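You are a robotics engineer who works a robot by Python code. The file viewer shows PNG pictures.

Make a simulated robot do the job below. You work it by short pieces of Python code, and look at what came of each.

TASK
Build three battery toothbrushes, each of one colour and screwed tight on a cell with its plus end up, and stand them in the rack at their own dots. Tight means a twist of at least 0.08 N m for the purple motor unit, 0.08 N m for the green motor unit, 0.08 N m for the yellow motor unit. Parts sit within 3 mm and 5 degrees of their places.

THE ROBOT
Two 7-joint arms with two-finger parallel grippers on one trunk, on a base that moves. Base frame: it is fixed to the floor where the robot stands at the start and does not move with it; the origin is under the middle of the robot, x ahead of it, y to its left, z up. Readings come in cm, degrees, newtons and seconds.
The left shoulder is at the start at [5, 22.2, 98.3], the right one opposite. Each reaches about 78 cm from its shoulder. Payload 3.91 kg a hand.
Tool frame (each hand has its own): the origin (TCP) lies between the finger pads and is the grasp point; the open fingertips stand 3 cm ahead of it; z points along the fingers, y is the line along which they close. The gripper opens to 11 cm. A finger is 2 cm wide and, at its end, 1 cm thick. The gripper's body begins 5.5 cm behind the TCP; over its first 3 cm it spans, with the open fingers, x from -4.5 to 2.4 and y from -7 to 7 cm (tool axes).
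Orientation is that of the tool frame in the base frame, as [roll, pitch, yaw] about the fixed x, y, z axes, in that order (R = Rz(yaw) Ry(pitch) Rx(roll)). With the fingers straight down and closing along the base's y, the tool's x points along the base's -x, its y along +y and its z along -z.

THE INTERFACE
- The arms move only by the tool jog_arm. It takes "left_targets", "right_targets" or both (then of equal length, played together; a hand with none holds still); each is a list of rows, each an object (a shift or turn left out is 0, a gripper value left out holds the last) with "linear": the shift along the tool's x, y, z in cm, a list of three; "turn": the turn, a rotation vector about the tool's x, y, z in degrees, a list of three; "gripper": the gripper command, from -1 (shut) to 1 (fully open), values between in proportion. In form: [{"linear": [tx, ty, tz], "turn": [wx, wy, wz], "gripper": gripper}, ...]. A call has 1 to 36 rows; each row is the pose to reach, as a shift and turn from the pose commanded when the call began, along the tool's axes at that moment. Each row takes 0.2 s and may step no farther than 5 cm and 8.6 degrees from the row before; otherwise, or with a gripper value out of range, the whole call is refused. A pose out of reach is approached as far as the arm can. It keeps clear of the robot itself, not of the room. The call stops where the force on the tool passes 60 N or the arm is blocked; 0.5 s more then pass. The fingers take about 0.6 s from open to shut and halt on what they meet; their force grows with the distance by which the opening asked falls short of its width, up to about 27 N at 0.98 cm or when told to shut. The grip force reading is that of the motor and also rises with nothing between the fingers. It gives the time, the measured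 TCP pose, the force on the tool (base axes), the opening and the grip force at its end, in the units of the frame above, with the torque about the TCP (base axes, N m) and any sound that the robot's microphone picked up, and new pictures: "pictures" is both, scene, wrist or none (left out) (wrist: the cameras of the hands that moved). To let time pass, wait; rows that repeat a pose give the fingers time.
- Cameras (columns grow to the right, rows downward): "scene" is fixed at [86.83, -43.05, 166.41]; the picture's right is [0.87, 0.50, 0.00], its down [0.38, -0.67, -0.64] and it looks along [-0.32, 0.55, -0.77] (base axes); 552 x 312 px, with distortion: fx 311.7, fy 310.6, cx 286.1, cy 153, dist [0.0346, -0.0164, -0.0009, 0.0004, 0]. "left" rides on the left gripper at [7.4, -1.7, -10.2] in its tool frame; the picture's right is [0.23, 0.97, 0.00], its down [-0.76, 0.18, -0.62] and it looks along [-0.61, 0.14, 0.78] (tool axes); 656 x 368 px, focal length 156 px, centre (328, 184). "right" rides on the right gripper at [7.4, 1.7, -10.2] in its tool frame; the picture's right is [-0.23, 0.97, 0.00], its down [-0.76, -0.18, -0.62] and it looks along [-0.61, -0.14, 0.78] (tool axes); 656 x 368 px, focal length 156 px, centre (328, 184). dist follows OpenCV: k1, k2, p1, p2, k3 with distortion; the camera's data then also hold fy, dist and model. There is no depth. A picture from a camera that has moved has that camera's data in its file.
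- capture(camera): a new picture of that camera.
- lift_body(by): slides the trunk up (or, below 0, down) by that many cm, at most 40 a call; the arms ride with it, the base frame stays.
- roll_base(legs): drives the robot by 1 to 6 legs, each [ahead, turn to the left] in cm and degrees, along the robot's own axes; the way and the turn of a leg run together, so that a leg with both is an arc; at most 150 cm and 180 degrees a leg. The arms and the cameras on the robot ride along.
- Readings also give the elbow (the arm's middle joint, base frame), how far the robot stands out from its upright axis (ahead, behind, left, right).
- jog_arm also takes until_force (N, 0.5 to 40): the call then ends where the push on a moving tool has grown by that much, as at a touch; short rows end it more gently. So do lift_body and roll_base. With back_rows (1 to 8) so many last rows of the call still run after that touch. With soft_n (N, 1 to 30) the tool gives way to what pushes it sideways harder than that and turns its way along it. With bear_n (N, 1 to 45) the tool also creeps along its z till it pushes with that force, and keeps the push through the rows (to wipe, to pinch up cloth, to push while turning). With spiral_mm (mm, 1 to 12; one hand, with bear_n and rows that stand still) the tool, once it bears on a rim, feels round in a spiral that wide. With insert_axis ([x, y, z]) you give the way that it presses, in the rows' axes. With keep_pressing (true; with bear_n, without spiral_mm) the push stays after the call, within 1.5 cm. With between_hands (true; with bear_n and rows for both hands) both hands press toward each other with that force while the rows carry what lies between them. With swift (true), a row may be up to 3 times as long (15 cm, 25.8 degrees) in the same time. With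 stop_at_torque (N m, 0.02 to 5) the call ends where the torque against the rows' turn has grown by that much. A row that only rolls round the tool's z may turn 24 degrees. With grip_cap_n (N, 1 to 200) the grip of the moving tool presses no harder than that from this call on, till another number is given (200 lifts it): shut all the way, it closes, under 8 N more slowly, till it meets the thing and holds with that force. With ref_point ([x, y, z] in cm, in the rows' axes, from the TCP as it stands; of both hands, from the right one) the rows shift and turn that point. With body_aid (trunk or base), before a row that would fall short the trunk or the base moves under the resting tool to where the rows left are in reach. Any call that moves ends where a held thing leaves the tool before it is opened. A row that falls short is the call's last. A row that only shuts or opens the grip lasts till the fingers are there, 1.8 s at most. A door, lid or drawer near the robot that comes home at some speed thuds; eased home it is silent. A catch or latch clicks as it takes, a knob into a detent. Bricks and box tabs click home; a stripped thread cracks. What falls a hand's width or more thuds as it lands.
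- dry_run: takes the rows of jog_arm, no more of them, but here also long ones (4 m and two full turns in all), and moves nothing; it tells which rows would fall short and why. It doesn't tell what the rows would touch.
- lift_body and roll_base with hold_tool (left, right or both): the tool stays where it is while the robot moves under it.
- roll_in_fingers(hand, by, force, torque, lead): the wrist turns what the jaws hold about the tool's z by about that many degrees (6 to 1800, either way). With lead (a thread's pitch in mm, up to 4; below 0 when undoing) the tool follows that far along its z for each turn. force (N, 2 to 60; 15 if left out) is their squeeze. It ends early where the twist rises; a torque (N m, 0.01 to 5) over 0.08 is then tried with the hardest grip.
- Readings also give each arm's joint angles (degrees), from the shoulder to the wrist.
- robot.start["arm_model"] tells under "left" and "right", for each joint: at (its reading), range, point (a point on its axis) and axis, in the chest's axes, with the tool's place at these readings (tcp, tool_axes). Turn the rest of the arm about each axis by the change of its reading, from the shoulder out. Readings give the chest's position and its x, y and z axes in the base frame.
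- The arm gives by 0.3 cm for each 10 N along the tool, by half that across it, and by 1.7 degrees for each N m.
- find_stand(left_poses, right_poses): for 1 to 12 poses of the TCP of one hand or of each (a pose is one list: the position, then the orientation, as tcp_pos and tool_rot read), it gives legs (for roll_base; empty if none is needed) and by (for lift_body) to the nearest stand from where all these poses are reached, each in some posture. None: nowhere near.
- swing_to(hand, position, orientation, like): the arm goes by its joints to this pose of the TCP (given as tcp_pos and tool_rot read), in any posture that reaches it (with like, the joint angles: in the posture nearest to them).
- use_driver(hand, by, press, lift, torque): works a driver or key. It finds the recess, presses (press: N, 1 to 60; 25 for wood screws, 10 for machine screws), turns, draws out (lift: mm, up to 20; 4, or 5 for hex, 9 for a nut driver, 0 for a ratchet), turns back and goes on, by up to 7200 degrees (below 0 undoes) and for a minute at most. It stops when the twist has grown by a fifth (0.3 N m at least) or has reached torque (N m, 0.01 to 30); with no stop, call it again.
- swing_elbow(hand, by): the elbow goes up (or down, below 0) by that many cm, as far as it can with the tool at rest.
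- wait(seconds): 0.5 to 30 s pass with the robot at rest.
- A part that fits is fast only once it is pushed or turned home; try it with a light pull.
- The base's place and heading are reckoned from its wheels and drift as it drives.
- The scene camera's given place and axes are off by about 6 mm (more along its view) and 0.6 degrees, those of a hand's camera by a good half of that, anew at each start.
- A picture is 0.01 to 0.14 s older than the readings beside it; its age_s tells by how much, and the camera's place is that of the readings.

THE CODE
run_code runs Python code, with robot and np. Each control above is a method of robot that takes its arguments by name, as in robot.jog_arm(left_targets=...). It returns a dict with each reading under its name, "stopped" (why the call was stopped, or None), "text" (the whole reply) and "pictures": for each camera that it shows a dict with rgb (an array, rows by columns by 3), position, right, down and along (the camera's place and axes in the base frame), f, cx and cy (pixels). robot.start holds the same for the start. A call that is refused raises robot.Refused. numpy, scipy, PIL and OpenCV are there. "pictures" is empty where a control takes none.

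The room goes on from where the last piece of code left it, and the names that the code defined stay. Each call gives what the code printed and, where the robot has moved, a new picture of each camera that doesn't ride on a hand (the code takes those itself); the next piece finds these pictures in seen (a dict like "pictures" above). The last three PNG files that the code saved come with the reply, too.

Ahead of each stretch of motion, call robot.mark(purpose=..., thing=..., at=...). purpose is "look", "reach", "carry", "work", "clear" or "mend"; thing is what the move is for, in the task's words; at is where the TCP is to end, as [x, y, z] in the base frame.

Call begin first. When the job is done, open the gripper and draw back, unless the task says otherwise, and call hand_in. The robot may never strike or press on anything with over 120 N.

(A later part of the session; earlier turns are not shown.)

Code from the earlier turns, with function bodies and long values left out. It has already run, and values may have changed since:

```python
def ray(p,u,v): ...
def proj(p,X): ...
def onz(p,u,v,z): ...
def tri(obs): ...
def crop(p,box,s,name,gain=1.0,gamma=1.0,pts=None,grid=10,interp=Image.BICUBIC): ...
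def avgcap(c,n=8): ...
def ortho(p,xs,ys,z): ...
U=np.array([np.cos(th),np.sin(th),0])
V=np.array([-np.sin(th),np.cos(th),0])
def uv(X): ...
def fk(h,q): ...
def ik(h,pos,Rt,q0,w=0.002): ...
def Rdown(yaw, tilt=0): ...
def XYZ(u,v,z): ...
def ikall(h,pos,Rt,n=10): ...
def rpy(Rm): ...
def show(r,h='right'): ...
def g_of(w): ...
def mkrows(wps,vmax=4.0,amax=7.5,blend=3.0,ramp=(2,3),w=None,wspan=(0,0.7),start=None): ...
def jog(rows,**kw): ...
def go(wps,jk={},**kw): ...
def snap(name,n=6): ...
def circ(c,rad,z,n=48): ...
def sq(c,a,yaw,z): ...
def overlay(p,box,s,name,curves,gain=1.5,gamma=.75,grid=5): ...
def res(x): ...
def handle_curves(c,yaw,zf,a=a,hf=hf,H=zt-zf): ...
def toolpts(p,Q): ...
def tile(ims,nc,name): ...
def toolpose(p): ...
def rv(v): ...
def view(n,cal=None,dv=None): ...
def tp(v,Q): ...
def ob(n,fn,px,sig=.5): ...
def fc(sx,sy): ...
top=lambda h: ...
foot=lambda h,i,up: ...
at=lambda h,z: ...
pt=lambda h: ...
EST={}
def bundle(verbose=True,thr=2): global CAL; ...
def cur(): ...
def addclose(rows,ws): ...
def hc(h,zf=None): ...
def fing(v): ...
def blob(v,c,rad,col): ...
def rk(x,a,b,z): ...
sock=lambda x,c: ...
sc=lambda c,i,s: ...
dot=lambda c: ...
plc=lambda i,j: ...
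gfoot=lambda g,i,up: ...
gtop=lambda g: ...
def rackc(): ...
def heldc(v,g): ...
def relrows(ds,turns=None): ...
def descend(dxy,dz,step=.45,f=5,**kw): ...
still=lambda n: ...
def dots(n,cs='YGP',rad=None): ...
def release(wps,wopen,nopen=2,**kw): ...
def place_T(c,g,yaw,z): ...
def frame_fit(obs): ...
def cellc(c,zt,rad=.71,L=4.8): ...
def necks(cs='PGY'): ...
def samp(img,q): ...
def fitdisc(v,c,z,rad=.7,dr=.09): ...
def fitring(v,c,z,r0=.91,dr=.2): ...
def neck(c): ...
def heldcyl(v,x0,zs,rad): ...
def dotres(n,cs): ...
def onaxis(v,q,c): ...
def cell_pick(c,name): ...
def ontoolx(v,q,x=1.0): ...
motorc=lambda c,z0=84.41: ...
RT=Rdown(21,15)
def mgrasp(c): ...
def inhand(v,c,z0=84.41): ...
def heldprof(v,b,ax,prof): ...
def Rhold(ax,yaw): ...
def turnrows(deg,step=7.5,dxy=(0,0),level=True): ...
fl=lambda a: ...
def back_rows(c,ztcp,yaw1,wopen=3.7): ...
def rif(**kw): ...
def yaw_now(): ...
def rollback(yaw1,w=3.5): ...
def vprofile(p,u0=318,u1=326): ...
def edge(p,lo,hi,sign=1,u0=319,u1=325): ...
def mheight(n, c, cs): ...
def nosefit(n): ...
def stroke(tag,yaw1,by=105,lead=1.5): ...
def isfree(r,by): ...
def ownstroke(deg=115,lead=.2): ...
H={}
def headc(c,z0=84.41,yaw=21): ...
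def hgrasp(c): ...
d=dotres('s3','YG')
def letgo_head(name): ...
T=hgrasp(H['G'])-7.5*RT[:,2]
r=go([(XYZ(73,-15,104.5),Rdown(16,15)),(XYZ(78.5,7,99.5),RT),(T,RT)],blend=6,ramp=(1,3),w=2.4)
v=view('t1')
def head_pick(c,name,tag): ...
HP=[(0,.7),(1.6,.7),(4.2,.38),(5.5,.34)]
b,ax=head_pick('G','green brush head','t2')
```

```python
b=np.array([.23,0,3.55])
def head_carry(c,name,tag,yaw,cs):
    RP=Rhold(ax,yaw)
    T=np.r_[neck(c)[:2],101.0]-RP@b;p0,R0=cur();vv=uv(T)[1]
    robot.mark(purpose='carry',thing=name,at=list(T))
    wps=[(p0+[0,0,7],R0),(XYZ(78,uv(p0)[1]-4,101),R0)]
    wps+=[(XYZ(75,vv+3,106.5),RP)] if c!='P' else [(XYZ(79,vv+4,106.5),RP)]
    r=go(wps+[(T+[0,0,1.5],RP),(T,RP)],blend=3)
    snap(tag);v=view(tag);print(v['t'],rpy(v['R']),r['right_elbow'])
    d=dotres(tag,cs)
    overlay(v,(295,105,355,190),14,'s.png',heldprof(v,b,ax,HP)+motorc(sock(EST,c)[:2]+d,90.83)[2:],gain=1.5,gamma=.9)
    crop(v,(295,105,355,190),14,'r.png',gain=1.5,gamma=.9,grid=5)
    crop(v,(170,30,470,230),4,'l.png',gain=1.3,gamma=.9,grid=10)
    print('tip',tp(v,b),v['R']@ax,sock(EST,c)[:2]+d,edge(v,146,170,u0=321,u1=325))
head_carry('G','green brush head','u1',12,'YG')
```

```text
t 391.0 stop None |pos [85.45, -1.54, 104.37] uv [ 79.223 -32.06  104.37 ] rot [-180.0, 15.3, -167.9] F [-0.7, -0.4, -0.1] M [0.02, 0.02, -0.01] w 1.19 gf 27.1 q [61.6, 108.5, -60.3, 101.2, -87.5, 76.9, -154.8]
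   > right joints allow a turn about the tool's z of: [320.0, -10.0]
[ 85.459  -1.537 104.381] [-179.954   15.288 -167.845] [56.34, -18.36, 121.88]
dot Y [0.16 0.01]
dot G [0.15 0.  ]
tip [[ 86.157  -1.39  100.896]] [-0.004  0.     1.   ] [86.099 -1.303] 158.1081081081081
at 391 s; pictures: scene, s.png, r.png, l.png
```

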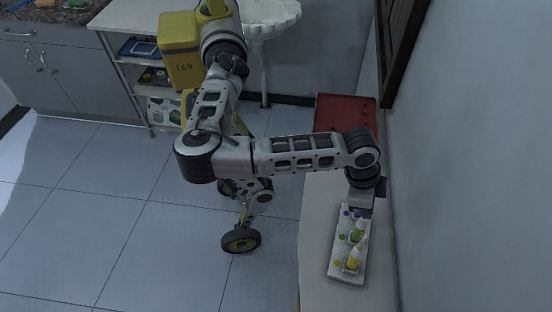

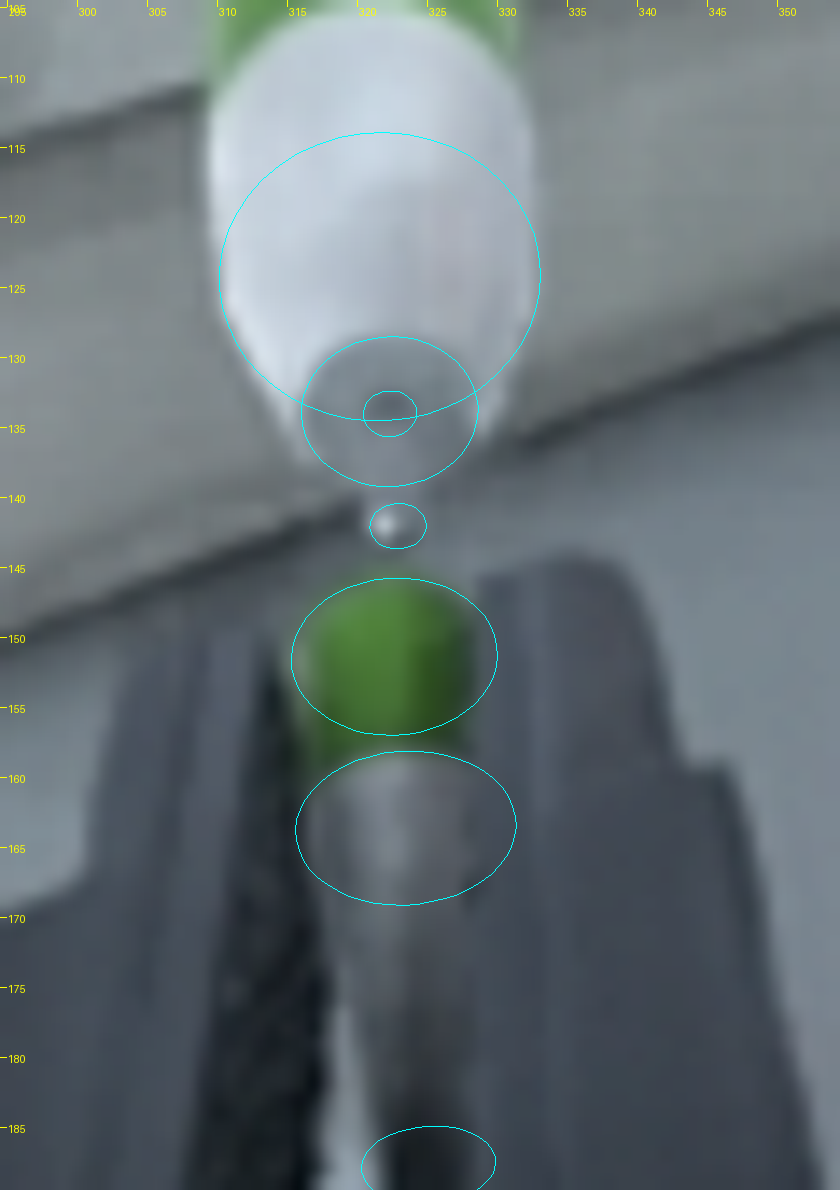

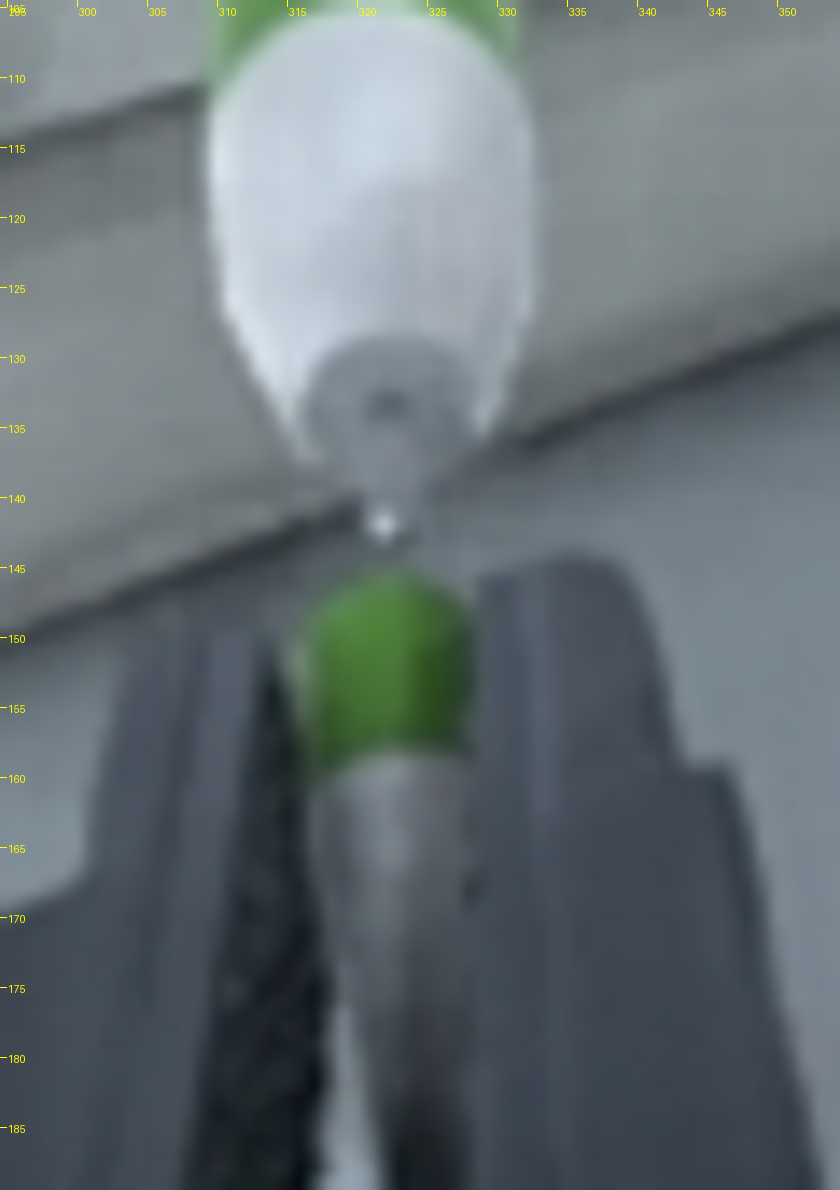

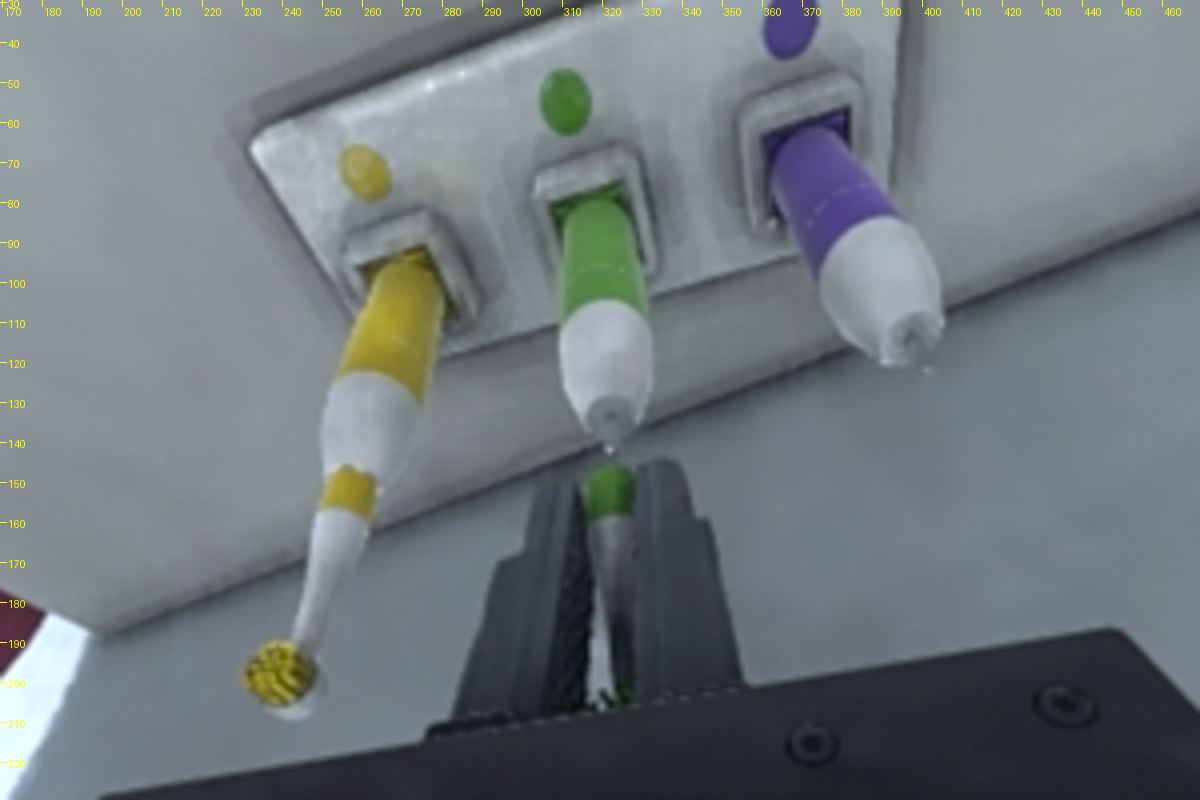

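```python
def head_on(c,name,tag,dxy,cs):
    v=view(tag);zb=tp(v,b)[0][2]
    robot.mark(purpose='carry',thing=name,at=list(v['t']+[0,0,98.7-zb]))
    r=descend(dxy,zb-98.65,step=.35,f=6)
    snap(tag+'a',2);v=view(tag+'a');t=tp(v,b)[0];print('tip',t)
    if t[2]<99.15:
        robot.mark(purpose='work',thing=name,at=list(v['t']+[0,0,98.27-t[2]]))
        r=jog(still(7),bear_n=20,insert_axis=fl(-ax))
    snap(tag+'b');v=view(tag+'b');d=dotres(tag+'b',cs)
    print('tip',tp(v,b),v['R']@ax,sock(EST,c)[:2]+d,edge(v,146,170,u0=321,u1=325))
    tile([crop(view(tag+s),(295,105,355,190),11,None,gain=1.5,gamma=.9,grid=5) for s in 'ab'],2,'s.png')
head_on('G','green brush head','u1',(-.02,.04),'YG')
```

```text
t 392.7 stop None |pos [85.45, -1.33, 102.39] uv [ 79.298 -31.864 102.39 ] rot [-179.9, 15.5, -167.9] F [-0.5, -0.3, 5.0] M [0.02, 0.0, 0.01] w 1.19 gf 27.3 q [60.4, 108.5, -63.1, 101.9, -88.2, 72.9, -154.0]
   > right joints allow a turn about the tool's z of: [320.0, -10.0]
tip [86.178 -1.208 98.88 ]
t 394.2 stop None |pos [85.21, -1.53, 101.86] uv [ 79.002 -31.965 101.86 ] rot [179.8, 16.2, -168.1] F [-0.6, -0.9, 19.8] M [-0.02, -0.1, 0.01] w 1.19 gf 26.7 q [60.0, 108.9, -64.4, 102.2, -88.3, 70.4, -153.9]
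   > right joints allow a turn about the tool's z of: [320.0, -10.0]
   > heard: snap
dot Y [ 0.07 -0.02]
dot G [0.05 0.01]
tip [[86.068 -1.226 98.374]] [-0.017 -0.007  1.   ] [86.005 -1.309] 158.1117166212534
at 394 s; pictures: scene, s.png
```

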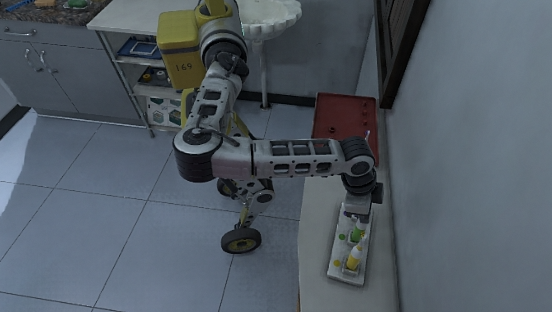

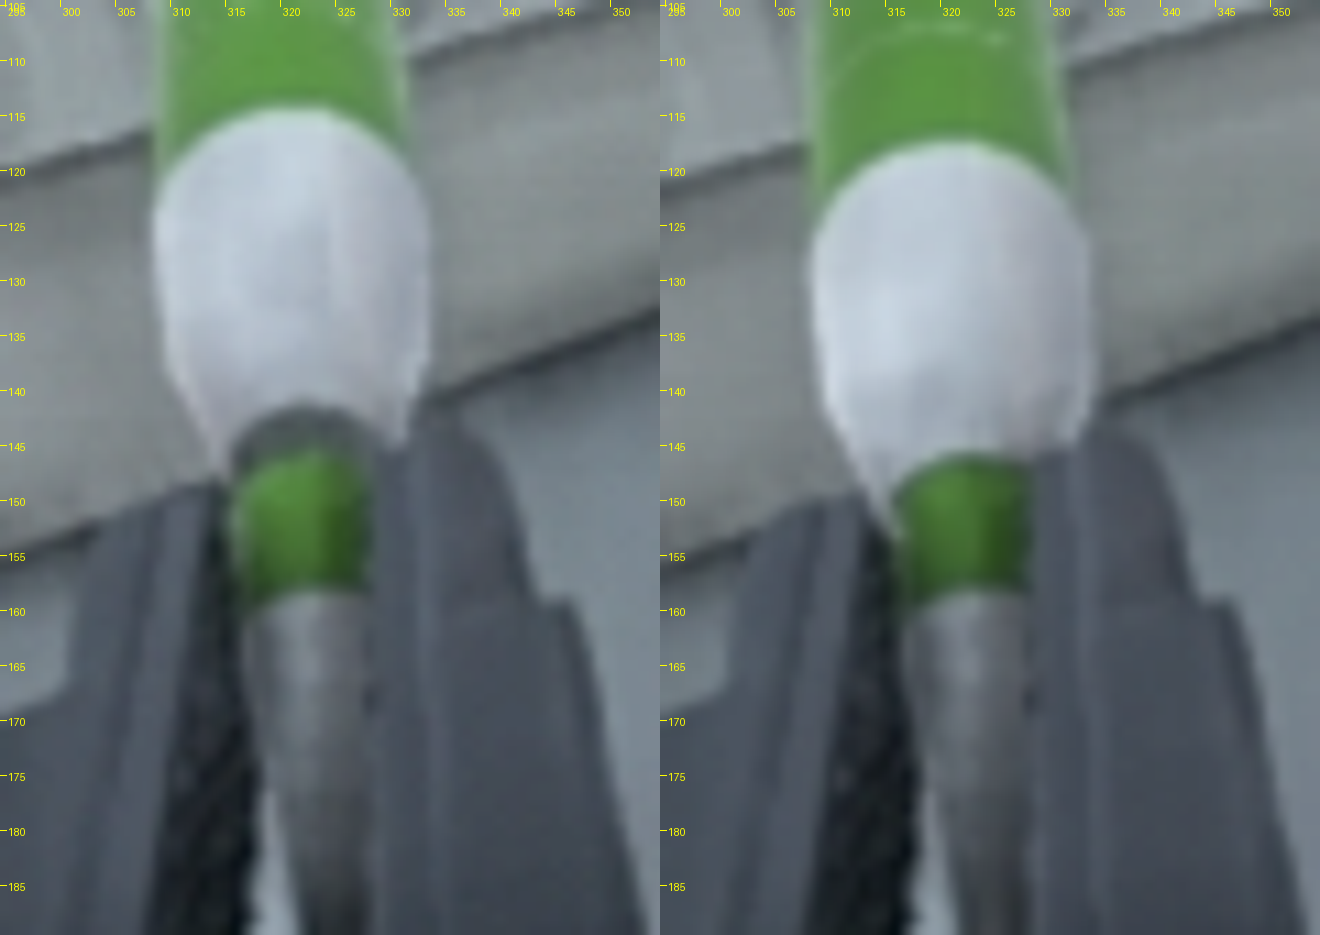

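```python
r=letgo_head('green brush head')
print(cur())
```

```text
t 395.9 stop None |pos [80.41, -3.35, 105.44] uv [ 73.869 -31.944 105.44 ] rot [179.6, 15.1, -168.1] F [-0.6, -0.1, 1.1] M [-0.01, 0.05, -0.05] w 2.69 gf 0.1 q [62.5, 120.0, -62.6, 111.4, -82.5, 73.9, -155.0]
   > right joints allow a turn about the tool's z of: [360.0, -10.0]
(array([ 80.421,  -3.362, 105.46 ]), array([[-0.945, -0.209,  0.253],
       [-0.2  ,  0.978,  0.061],
       [-0.261,  0.007, -0.965]]))
at 396 s; pictures: scene
```

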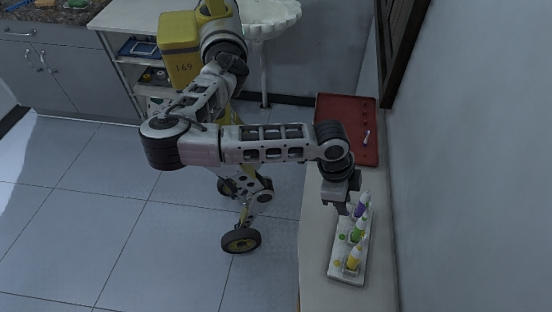

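```python
T=hgrasp(H['P'])-7.5*RT[:,2]
print(T,uv(T),H['P'])
robot.mark(purpose='reach',thing='purple brush head',at=list(T))
r=go([(XYZ(73,-15,104.5),Rdown(16,15)),(XYZ(78.5,2,99.5),RT),(T,RT)],blend=6,ramp=(1,3),w=2.4)
snap('w1');v=view('w1')
overlay(v,(250,95,410,205),8,'s.png',headc(H['P'])+fing(v))
```

```text
[73.188 32.63  95.128] [80.021  4.235 95.128] [75.544 33.535]
t 398.8 stop None |pos [72.99, 32.65, 94.81] uv [79.843  4.324 94.81 ] rot [-179.6, 15.1, -158.8] F [0.5, 0.7, -0.2] M [0.0, 0.0, -0.01] w 2.5 gf 0.1 q [58.4, 51.5, -59.9, 113.4, -121.0, 97.5, -106.9]
   > right joints allow a turn about the tool's z of: [290.0, -70.0]
at 399 s; pictures: scene, s.png
```

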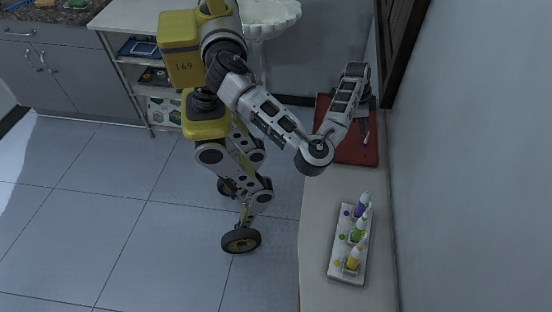

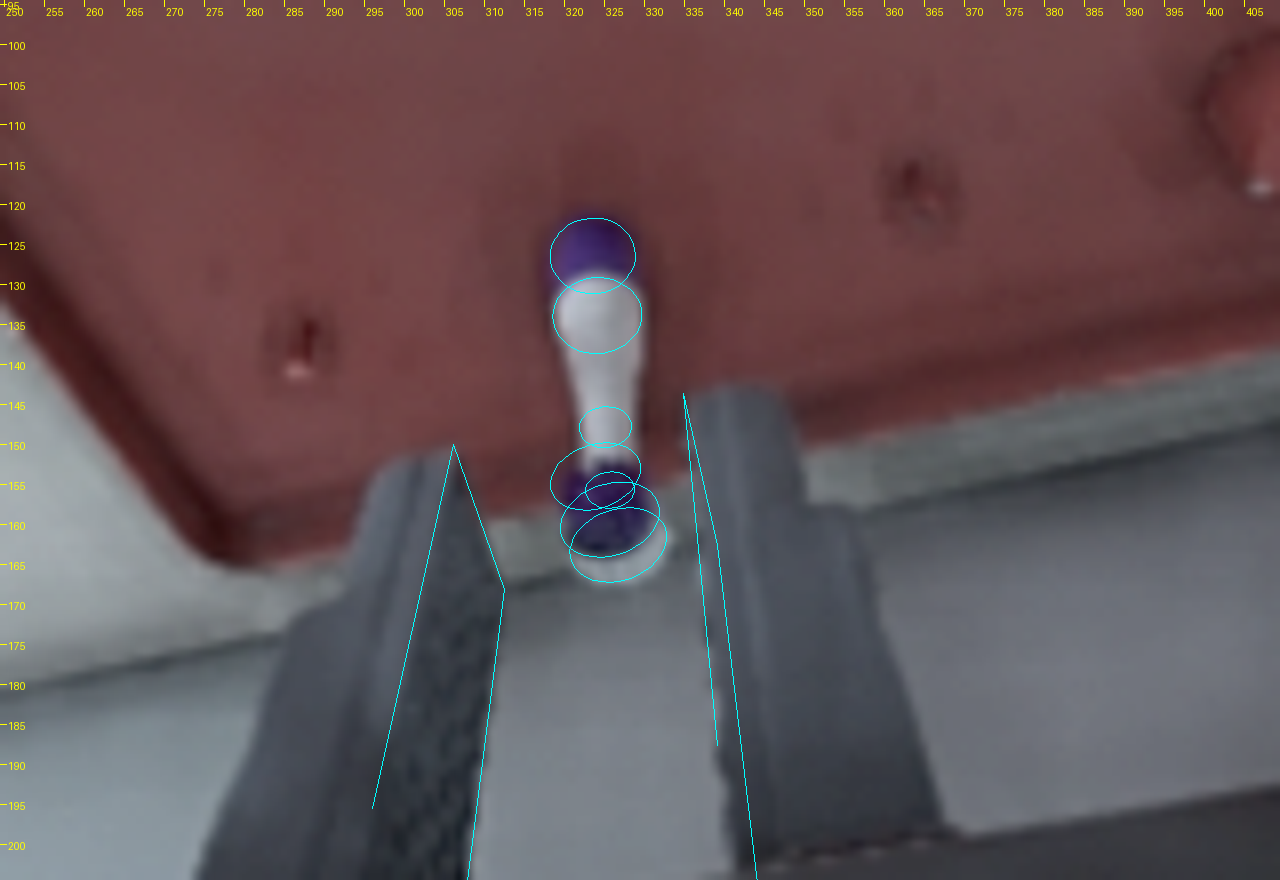

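```python
b,ax=head_pick('P','purple brush head','w2')
```

```text
t 402.2 stop None |pos [74.94, 33.23, 87.85] uv [81.871  4.167 87.85 ] rot [179.9, 15.1, -159.1] F [1.6, 0.3, -0.2] M [0.03, 0.06, -0.03] w 2.5 gf 0.0 q [52.7, 50.1, -63.8, 104.9, -127.4, 86.6, -110.4]
   > right joints allow a turn about the tool's z of: [310.0, -70.0]
[68.62, 2.49, 106.09]
dy 0.08679433664606499
t 403.0 stop None |pos [74.97, 33.3, 87.95] uv [81.924  4.221 87.95 ] rot [179.9, 15.2, -158.9] F [-0.2, -0.1, 0.1] M [-0.01, -0.01, 0.0] w 1.2 gf 27.1 q [52.8, 49.9, -63.8, 105.0, -127.4, 86.8, -110.2]
   > right joints allow a turn about the tool's z of: [310.0, -70.0]
[74.951 33.308 87.965] [ 179.904   15.16  -158.943]
[0.317 0.    3.597] [-0.262  0.    -0.965] 157.5948717948718
at 403 s; pictures: scene, s.png
```

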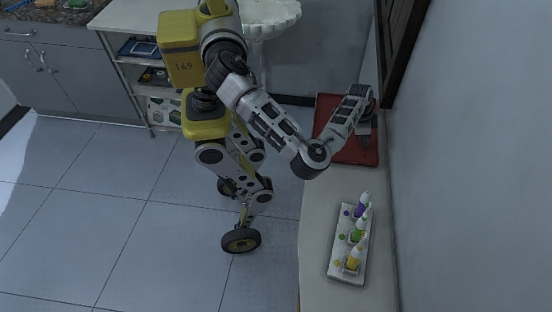

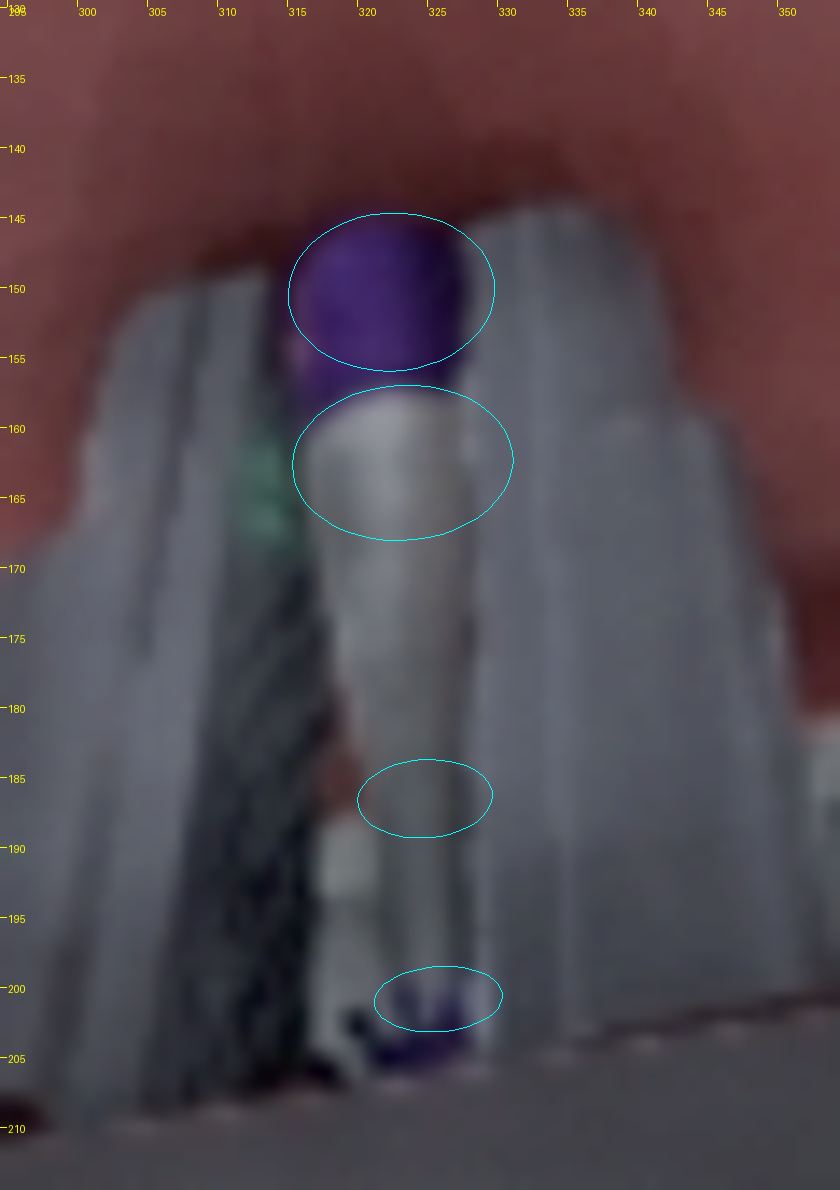

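```python
b=np.array([0.27,0,3.57])
head_carry('P','purple brush head','x1',13,'GP')
```

```text
t 406.0 stop None |pos [83.63, 5.77, 104.54] uv [ 80.143 -24.584 104.54 ] rot [-179.8, 15.2, -167.0] F [0.1, -0.3, -0.1] M [0.0, -0.03, 0.0] w 1.2 gf 27.6 q [57.4, 101.2, -52.2, 108.8, -92.1, 81.8, -141.0]
   > right joints allow a turn about the tool's z of: [310.0, -30.0]
[ 83.678   5.868 104.5  ] [-179.76    15.129 -167.024] [59.32, -16.11, 120.64]
dot G [0.19 0.  ]
dot P [0.19 0.04]
tip [[ 84.336   6.004 100.983]] [-0.     0.004  1.   ] [84.339  6.001] 157.48639455782313
at 406 s; pictures: scene, s.png, r.png, l.png
```

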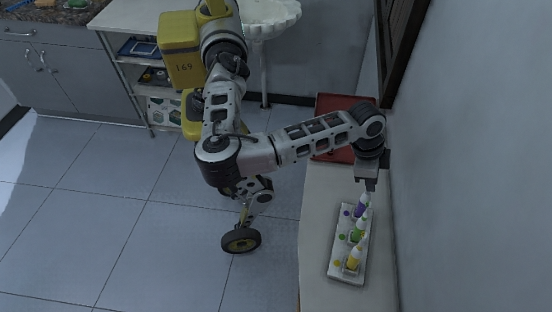

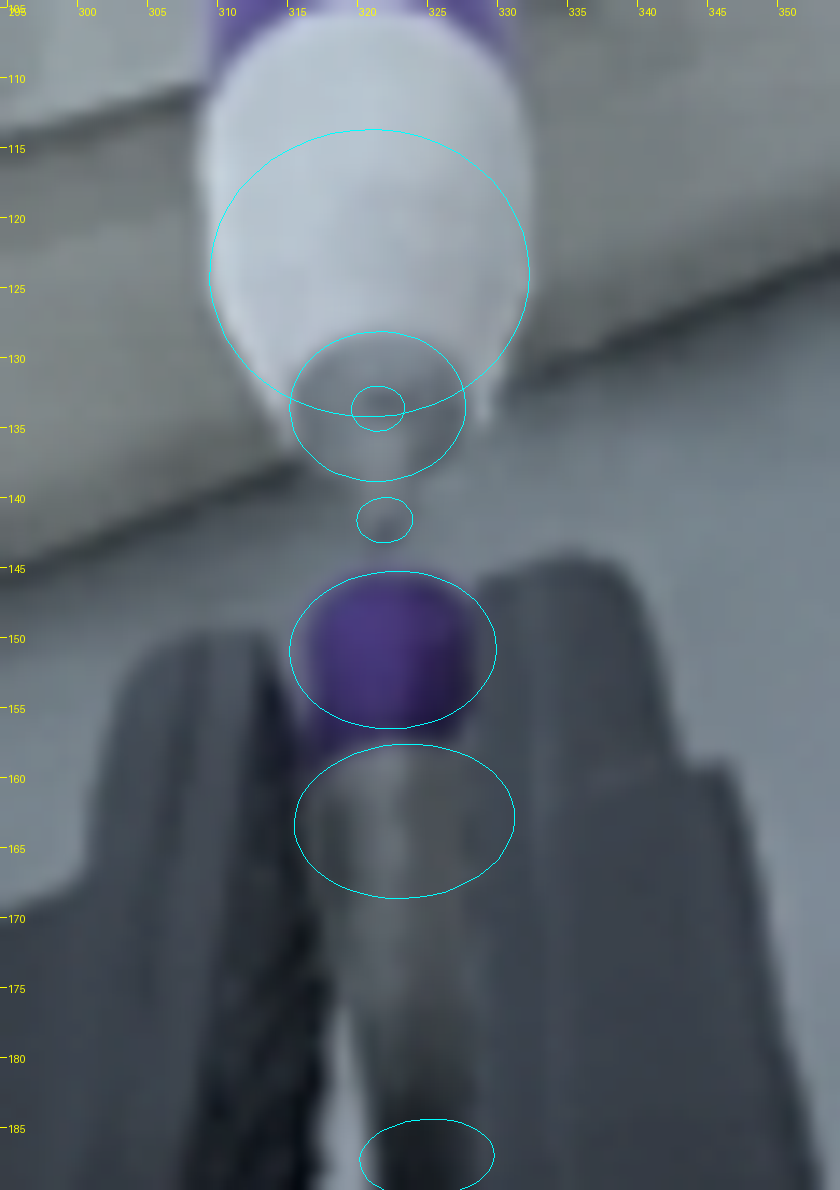

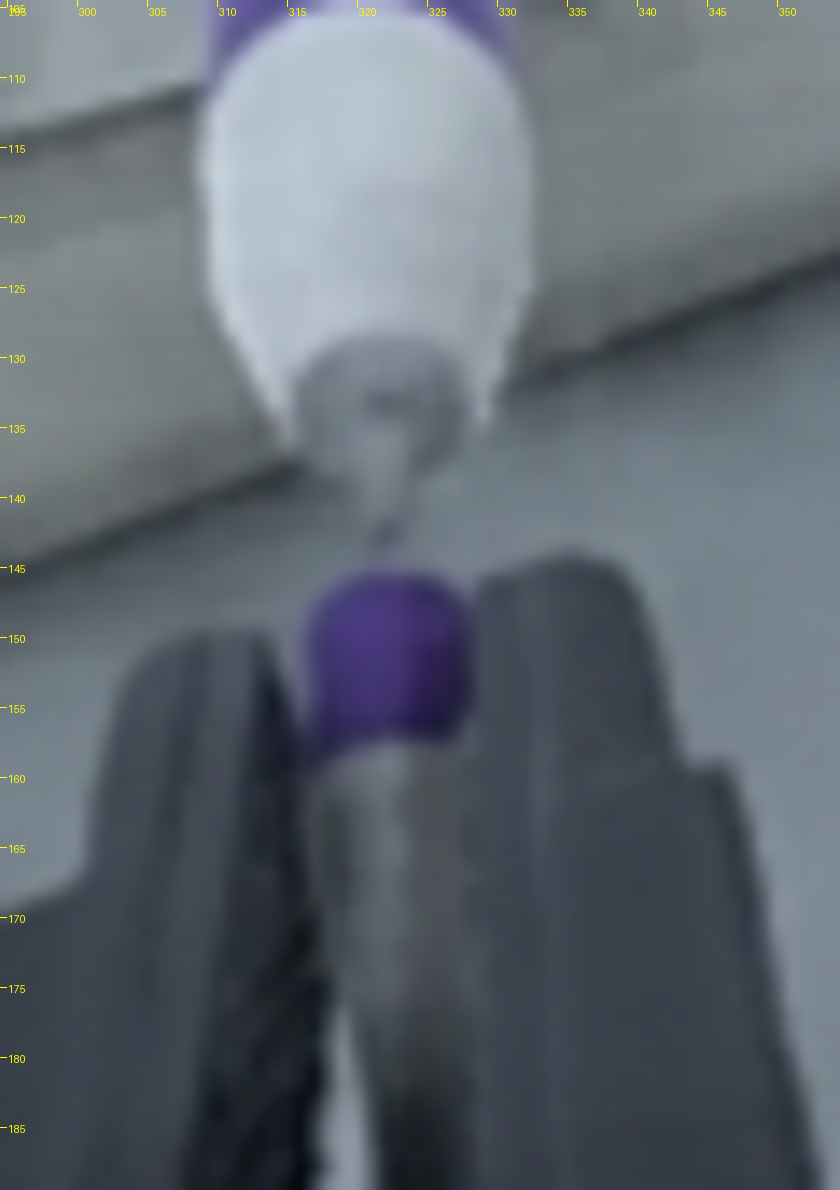

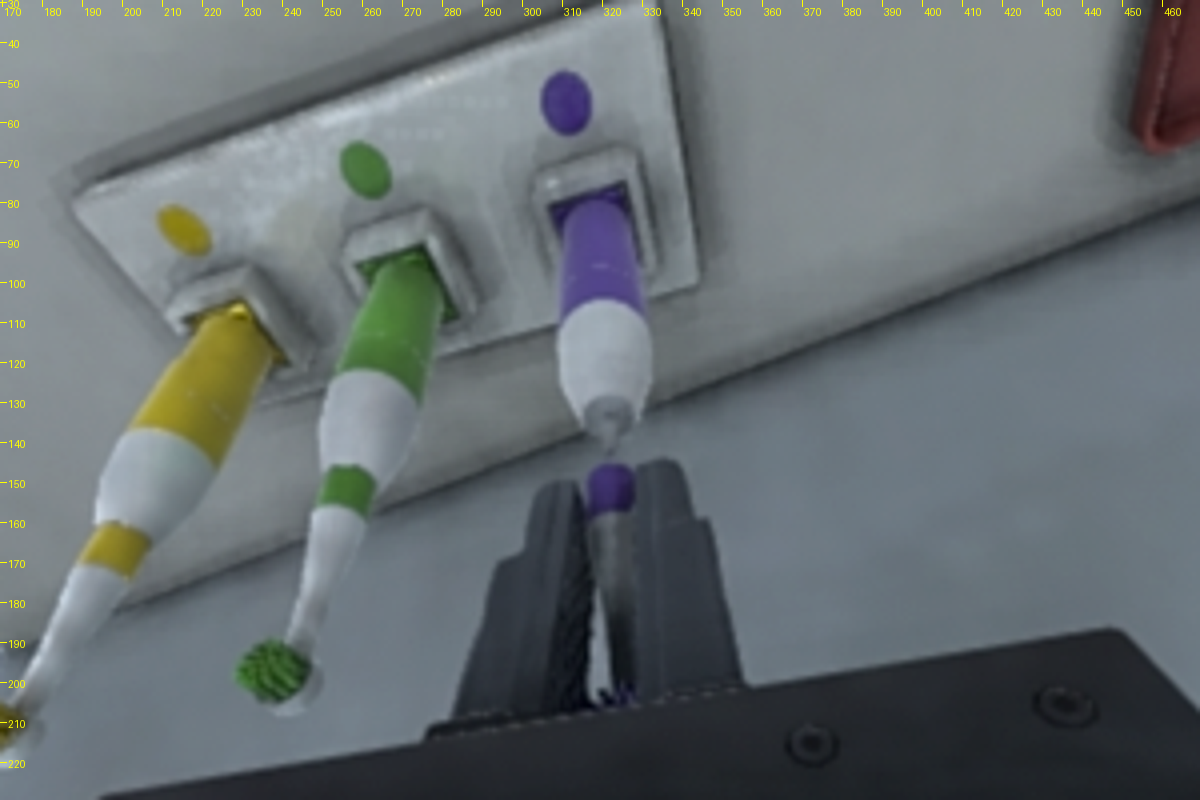

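```python
head_on('P','purple brush head','x1',(0.0,0.0),'GP')
```

```text
t 408.3 stop stopped in row 7 (right hand): the force on the tool changed by as much as was asked; the commanded pose now lies on the row's line, as far along as the tool got |pos [83.61, 5.88, 102.5] uv [ 80.164 -24.474 102.5  ] rot [-179.8, 15.4, -167.3] F [0.7, -0.8, 0.9] M [0.01, 0.04, -0.02] w 1.2 gf 27.0 q [55.8, 101.7, -54.8, 109.4, -93.2, 77.5, -140.2]
   > right joints allow a turn about the tool's z of: [310.0, -30.0]
   > stopped in row 7 (right hand): the force on the tool changed by as much as was asked; the commanded pose now lies on the row's line, as far along as the tool got
tip [84.322  6.053 98.952]
t 409.9 stop None |pos [83.67, 5.76, 101.72] uv [ 80.177 -24.607 101.72 ] rot [179.9, 15.9, -167.2] F [-0.4, -0.6, 20.3] M [0.03, -0.07, -0.05] w 1.2 gf 27.0 q [55.0, 102.2, -55.9, 109.6, -93.5, 74.8, -140.4]
   > right joints allow a turn about the tool's z of: [310.0, -30.0]
   > heard: snap
dot G [0.09 0.01]
dot P [0.09 0.03]
tip [[84.376  6.019 98.283]] [-0.014 -0.005  1.   ] [84.239  6.   ] 157.52741514360312
at 410 s; pictures: scene, s.png
```

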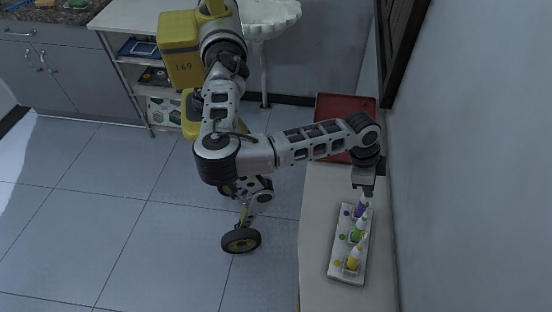

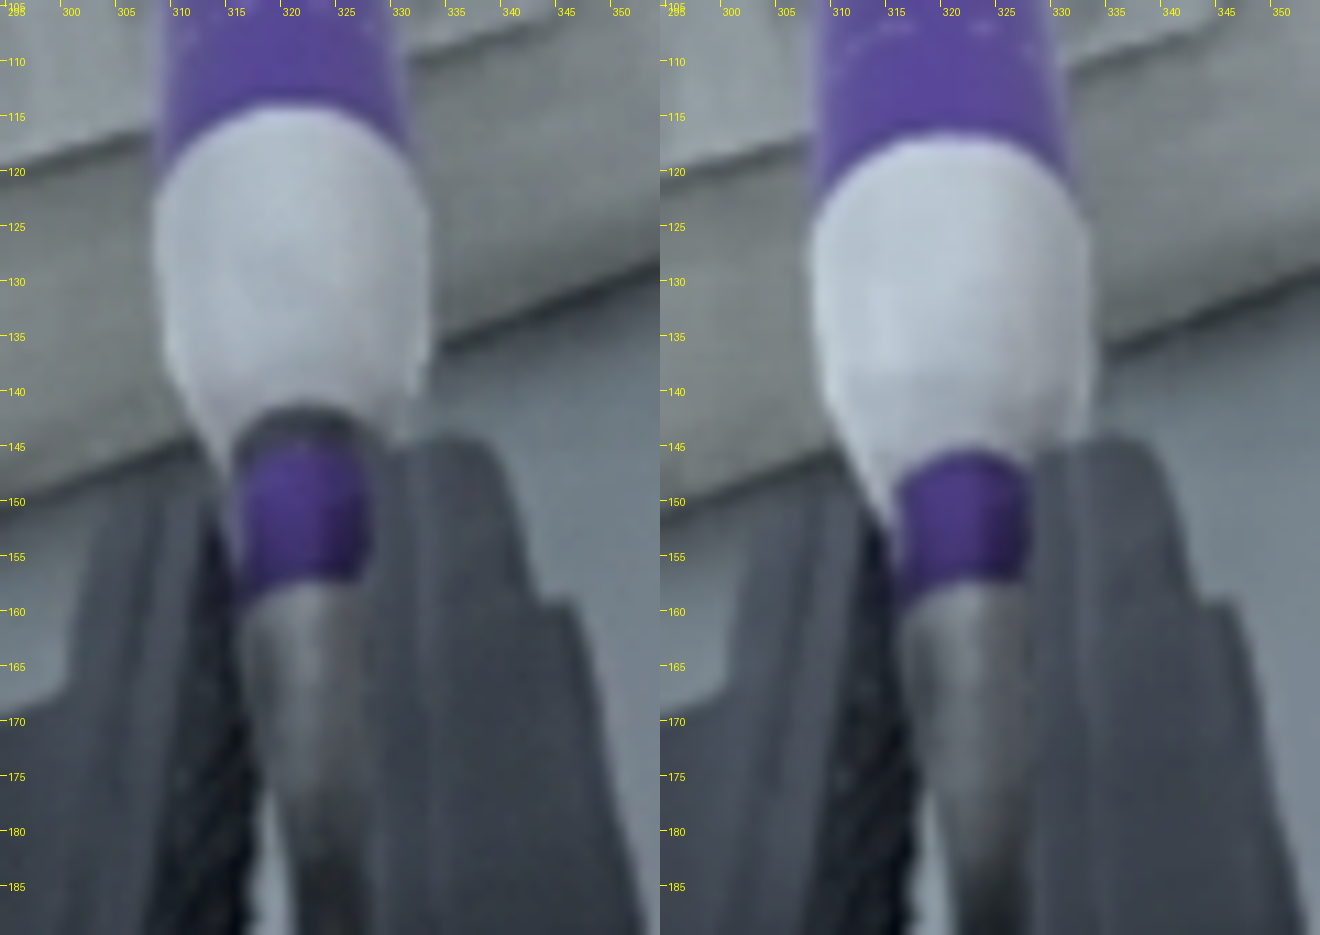

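```python
p0,R0=cur()
end=p0-17*U+[0,0,7.5]
robot.mark(purpose='clear',thing='purple brush head',at=list(end))
tl=lambda d:fl(R0.T@np.array(d,float))
rows=[{'linear':tl([0,0,.65])},{'linear':tl([0,0,.85]),'gripper':g_of(2.7)},{'linear':tl([0,0,1.0]),'gripper':g_of(2.7)}]
for du,dz,w in ((1.4,1.9,2.7),(3.5,3.2,2.7),(6.5,4.6,2.7),(10,5.8,4.5),(13.3,6.7,7),(15.8,7.3,9.5),(17,7.5,11)):
    rows.append({'linear':tl(-du*U+[0,0,dz]),'gripper':min(1.0,g_of(w))})
r=jog(rows)
snap('z1');v=view('z1')
crop(v,(190,20,450,190),5,'l.png',gain=1.3,gamma=.9,grid=10)
s=robot.capture(camera='scene')['pictures']['scene']['rgb']
from PIL import Image
Image.fromarray(s[80:300,290:420]).resize((130*5,220*5),Image.BICUBIC).save('sc.png')
```

```text
t 412.3 stop None |pos [67.93, -0.21, 108.65] uv [ 63.343 -24.54  108.65 ] rot [179.6, 15.0, -167.2] F [-0.1, -0.6, -0.3] M [-0.02, 0.03, 0.0] w 10.98 gf 0.0 q [71.2, 136.1, -57.6, 137.4, -75.2, 80.1, -145.1]
   > right joints allow a turn about the tool's z of: [320.0, -30.0]
at 412 s; pictures: scene, l.png, sc.png
```

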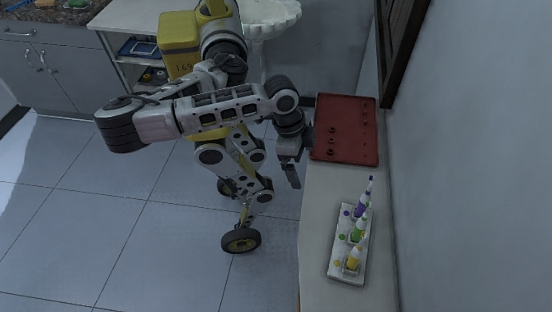

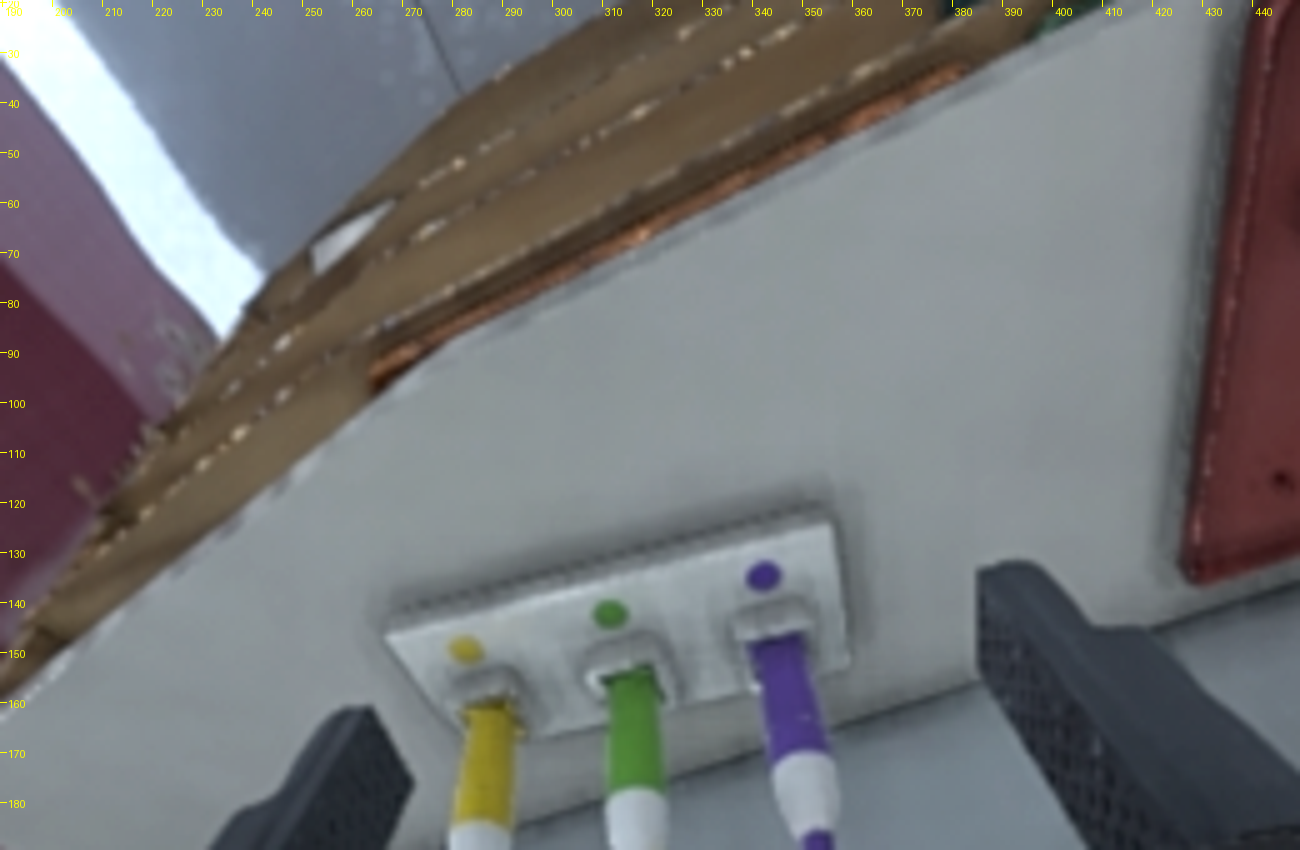

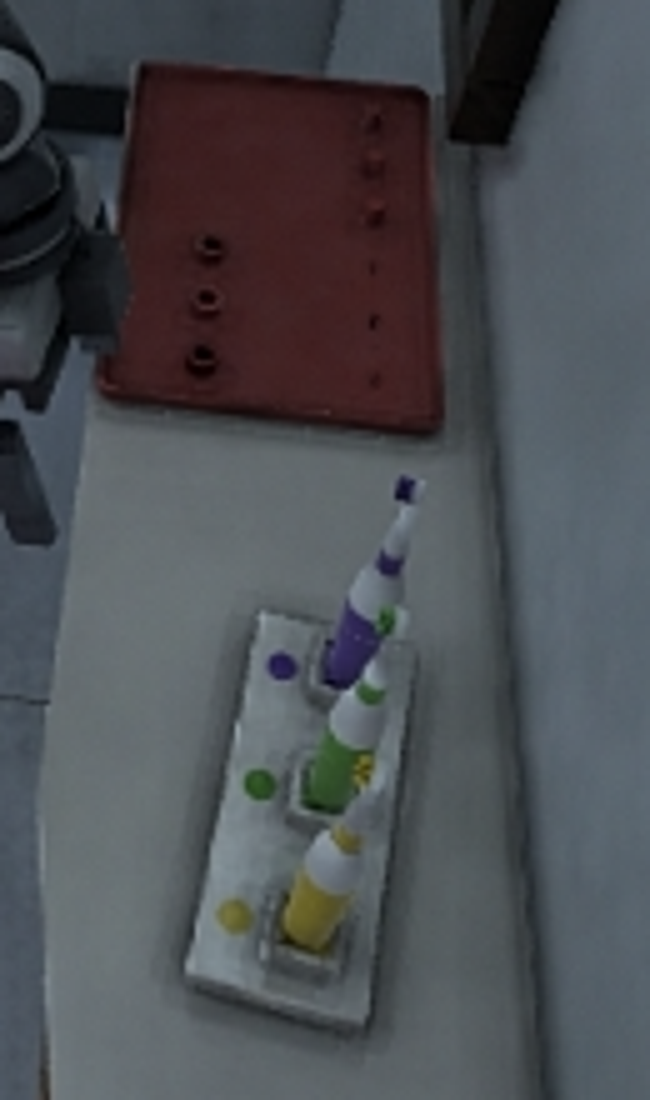

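```python
v=view('z1')
d=dotres('z1','YGP')
cs=[]
for c in 'PGY':
    xy=sock(EST,c)[:2]+d
    cs+=motorc(xy,90.83)[:3]
overlay(v,(255,120,385,235),10,'s.png',cs,gain=1.3,gamma=.9)
crop(v,(255,120,385,235),10,'r.png',gain=1.3,gamma=.9,grid=10)
```

```text
dot Y [ 0.13 -0.94]
dot G [-0.11 -0.38]
dot P [ 0.03 -0.09]
at 412 s; pictures: s.png, r.png
```

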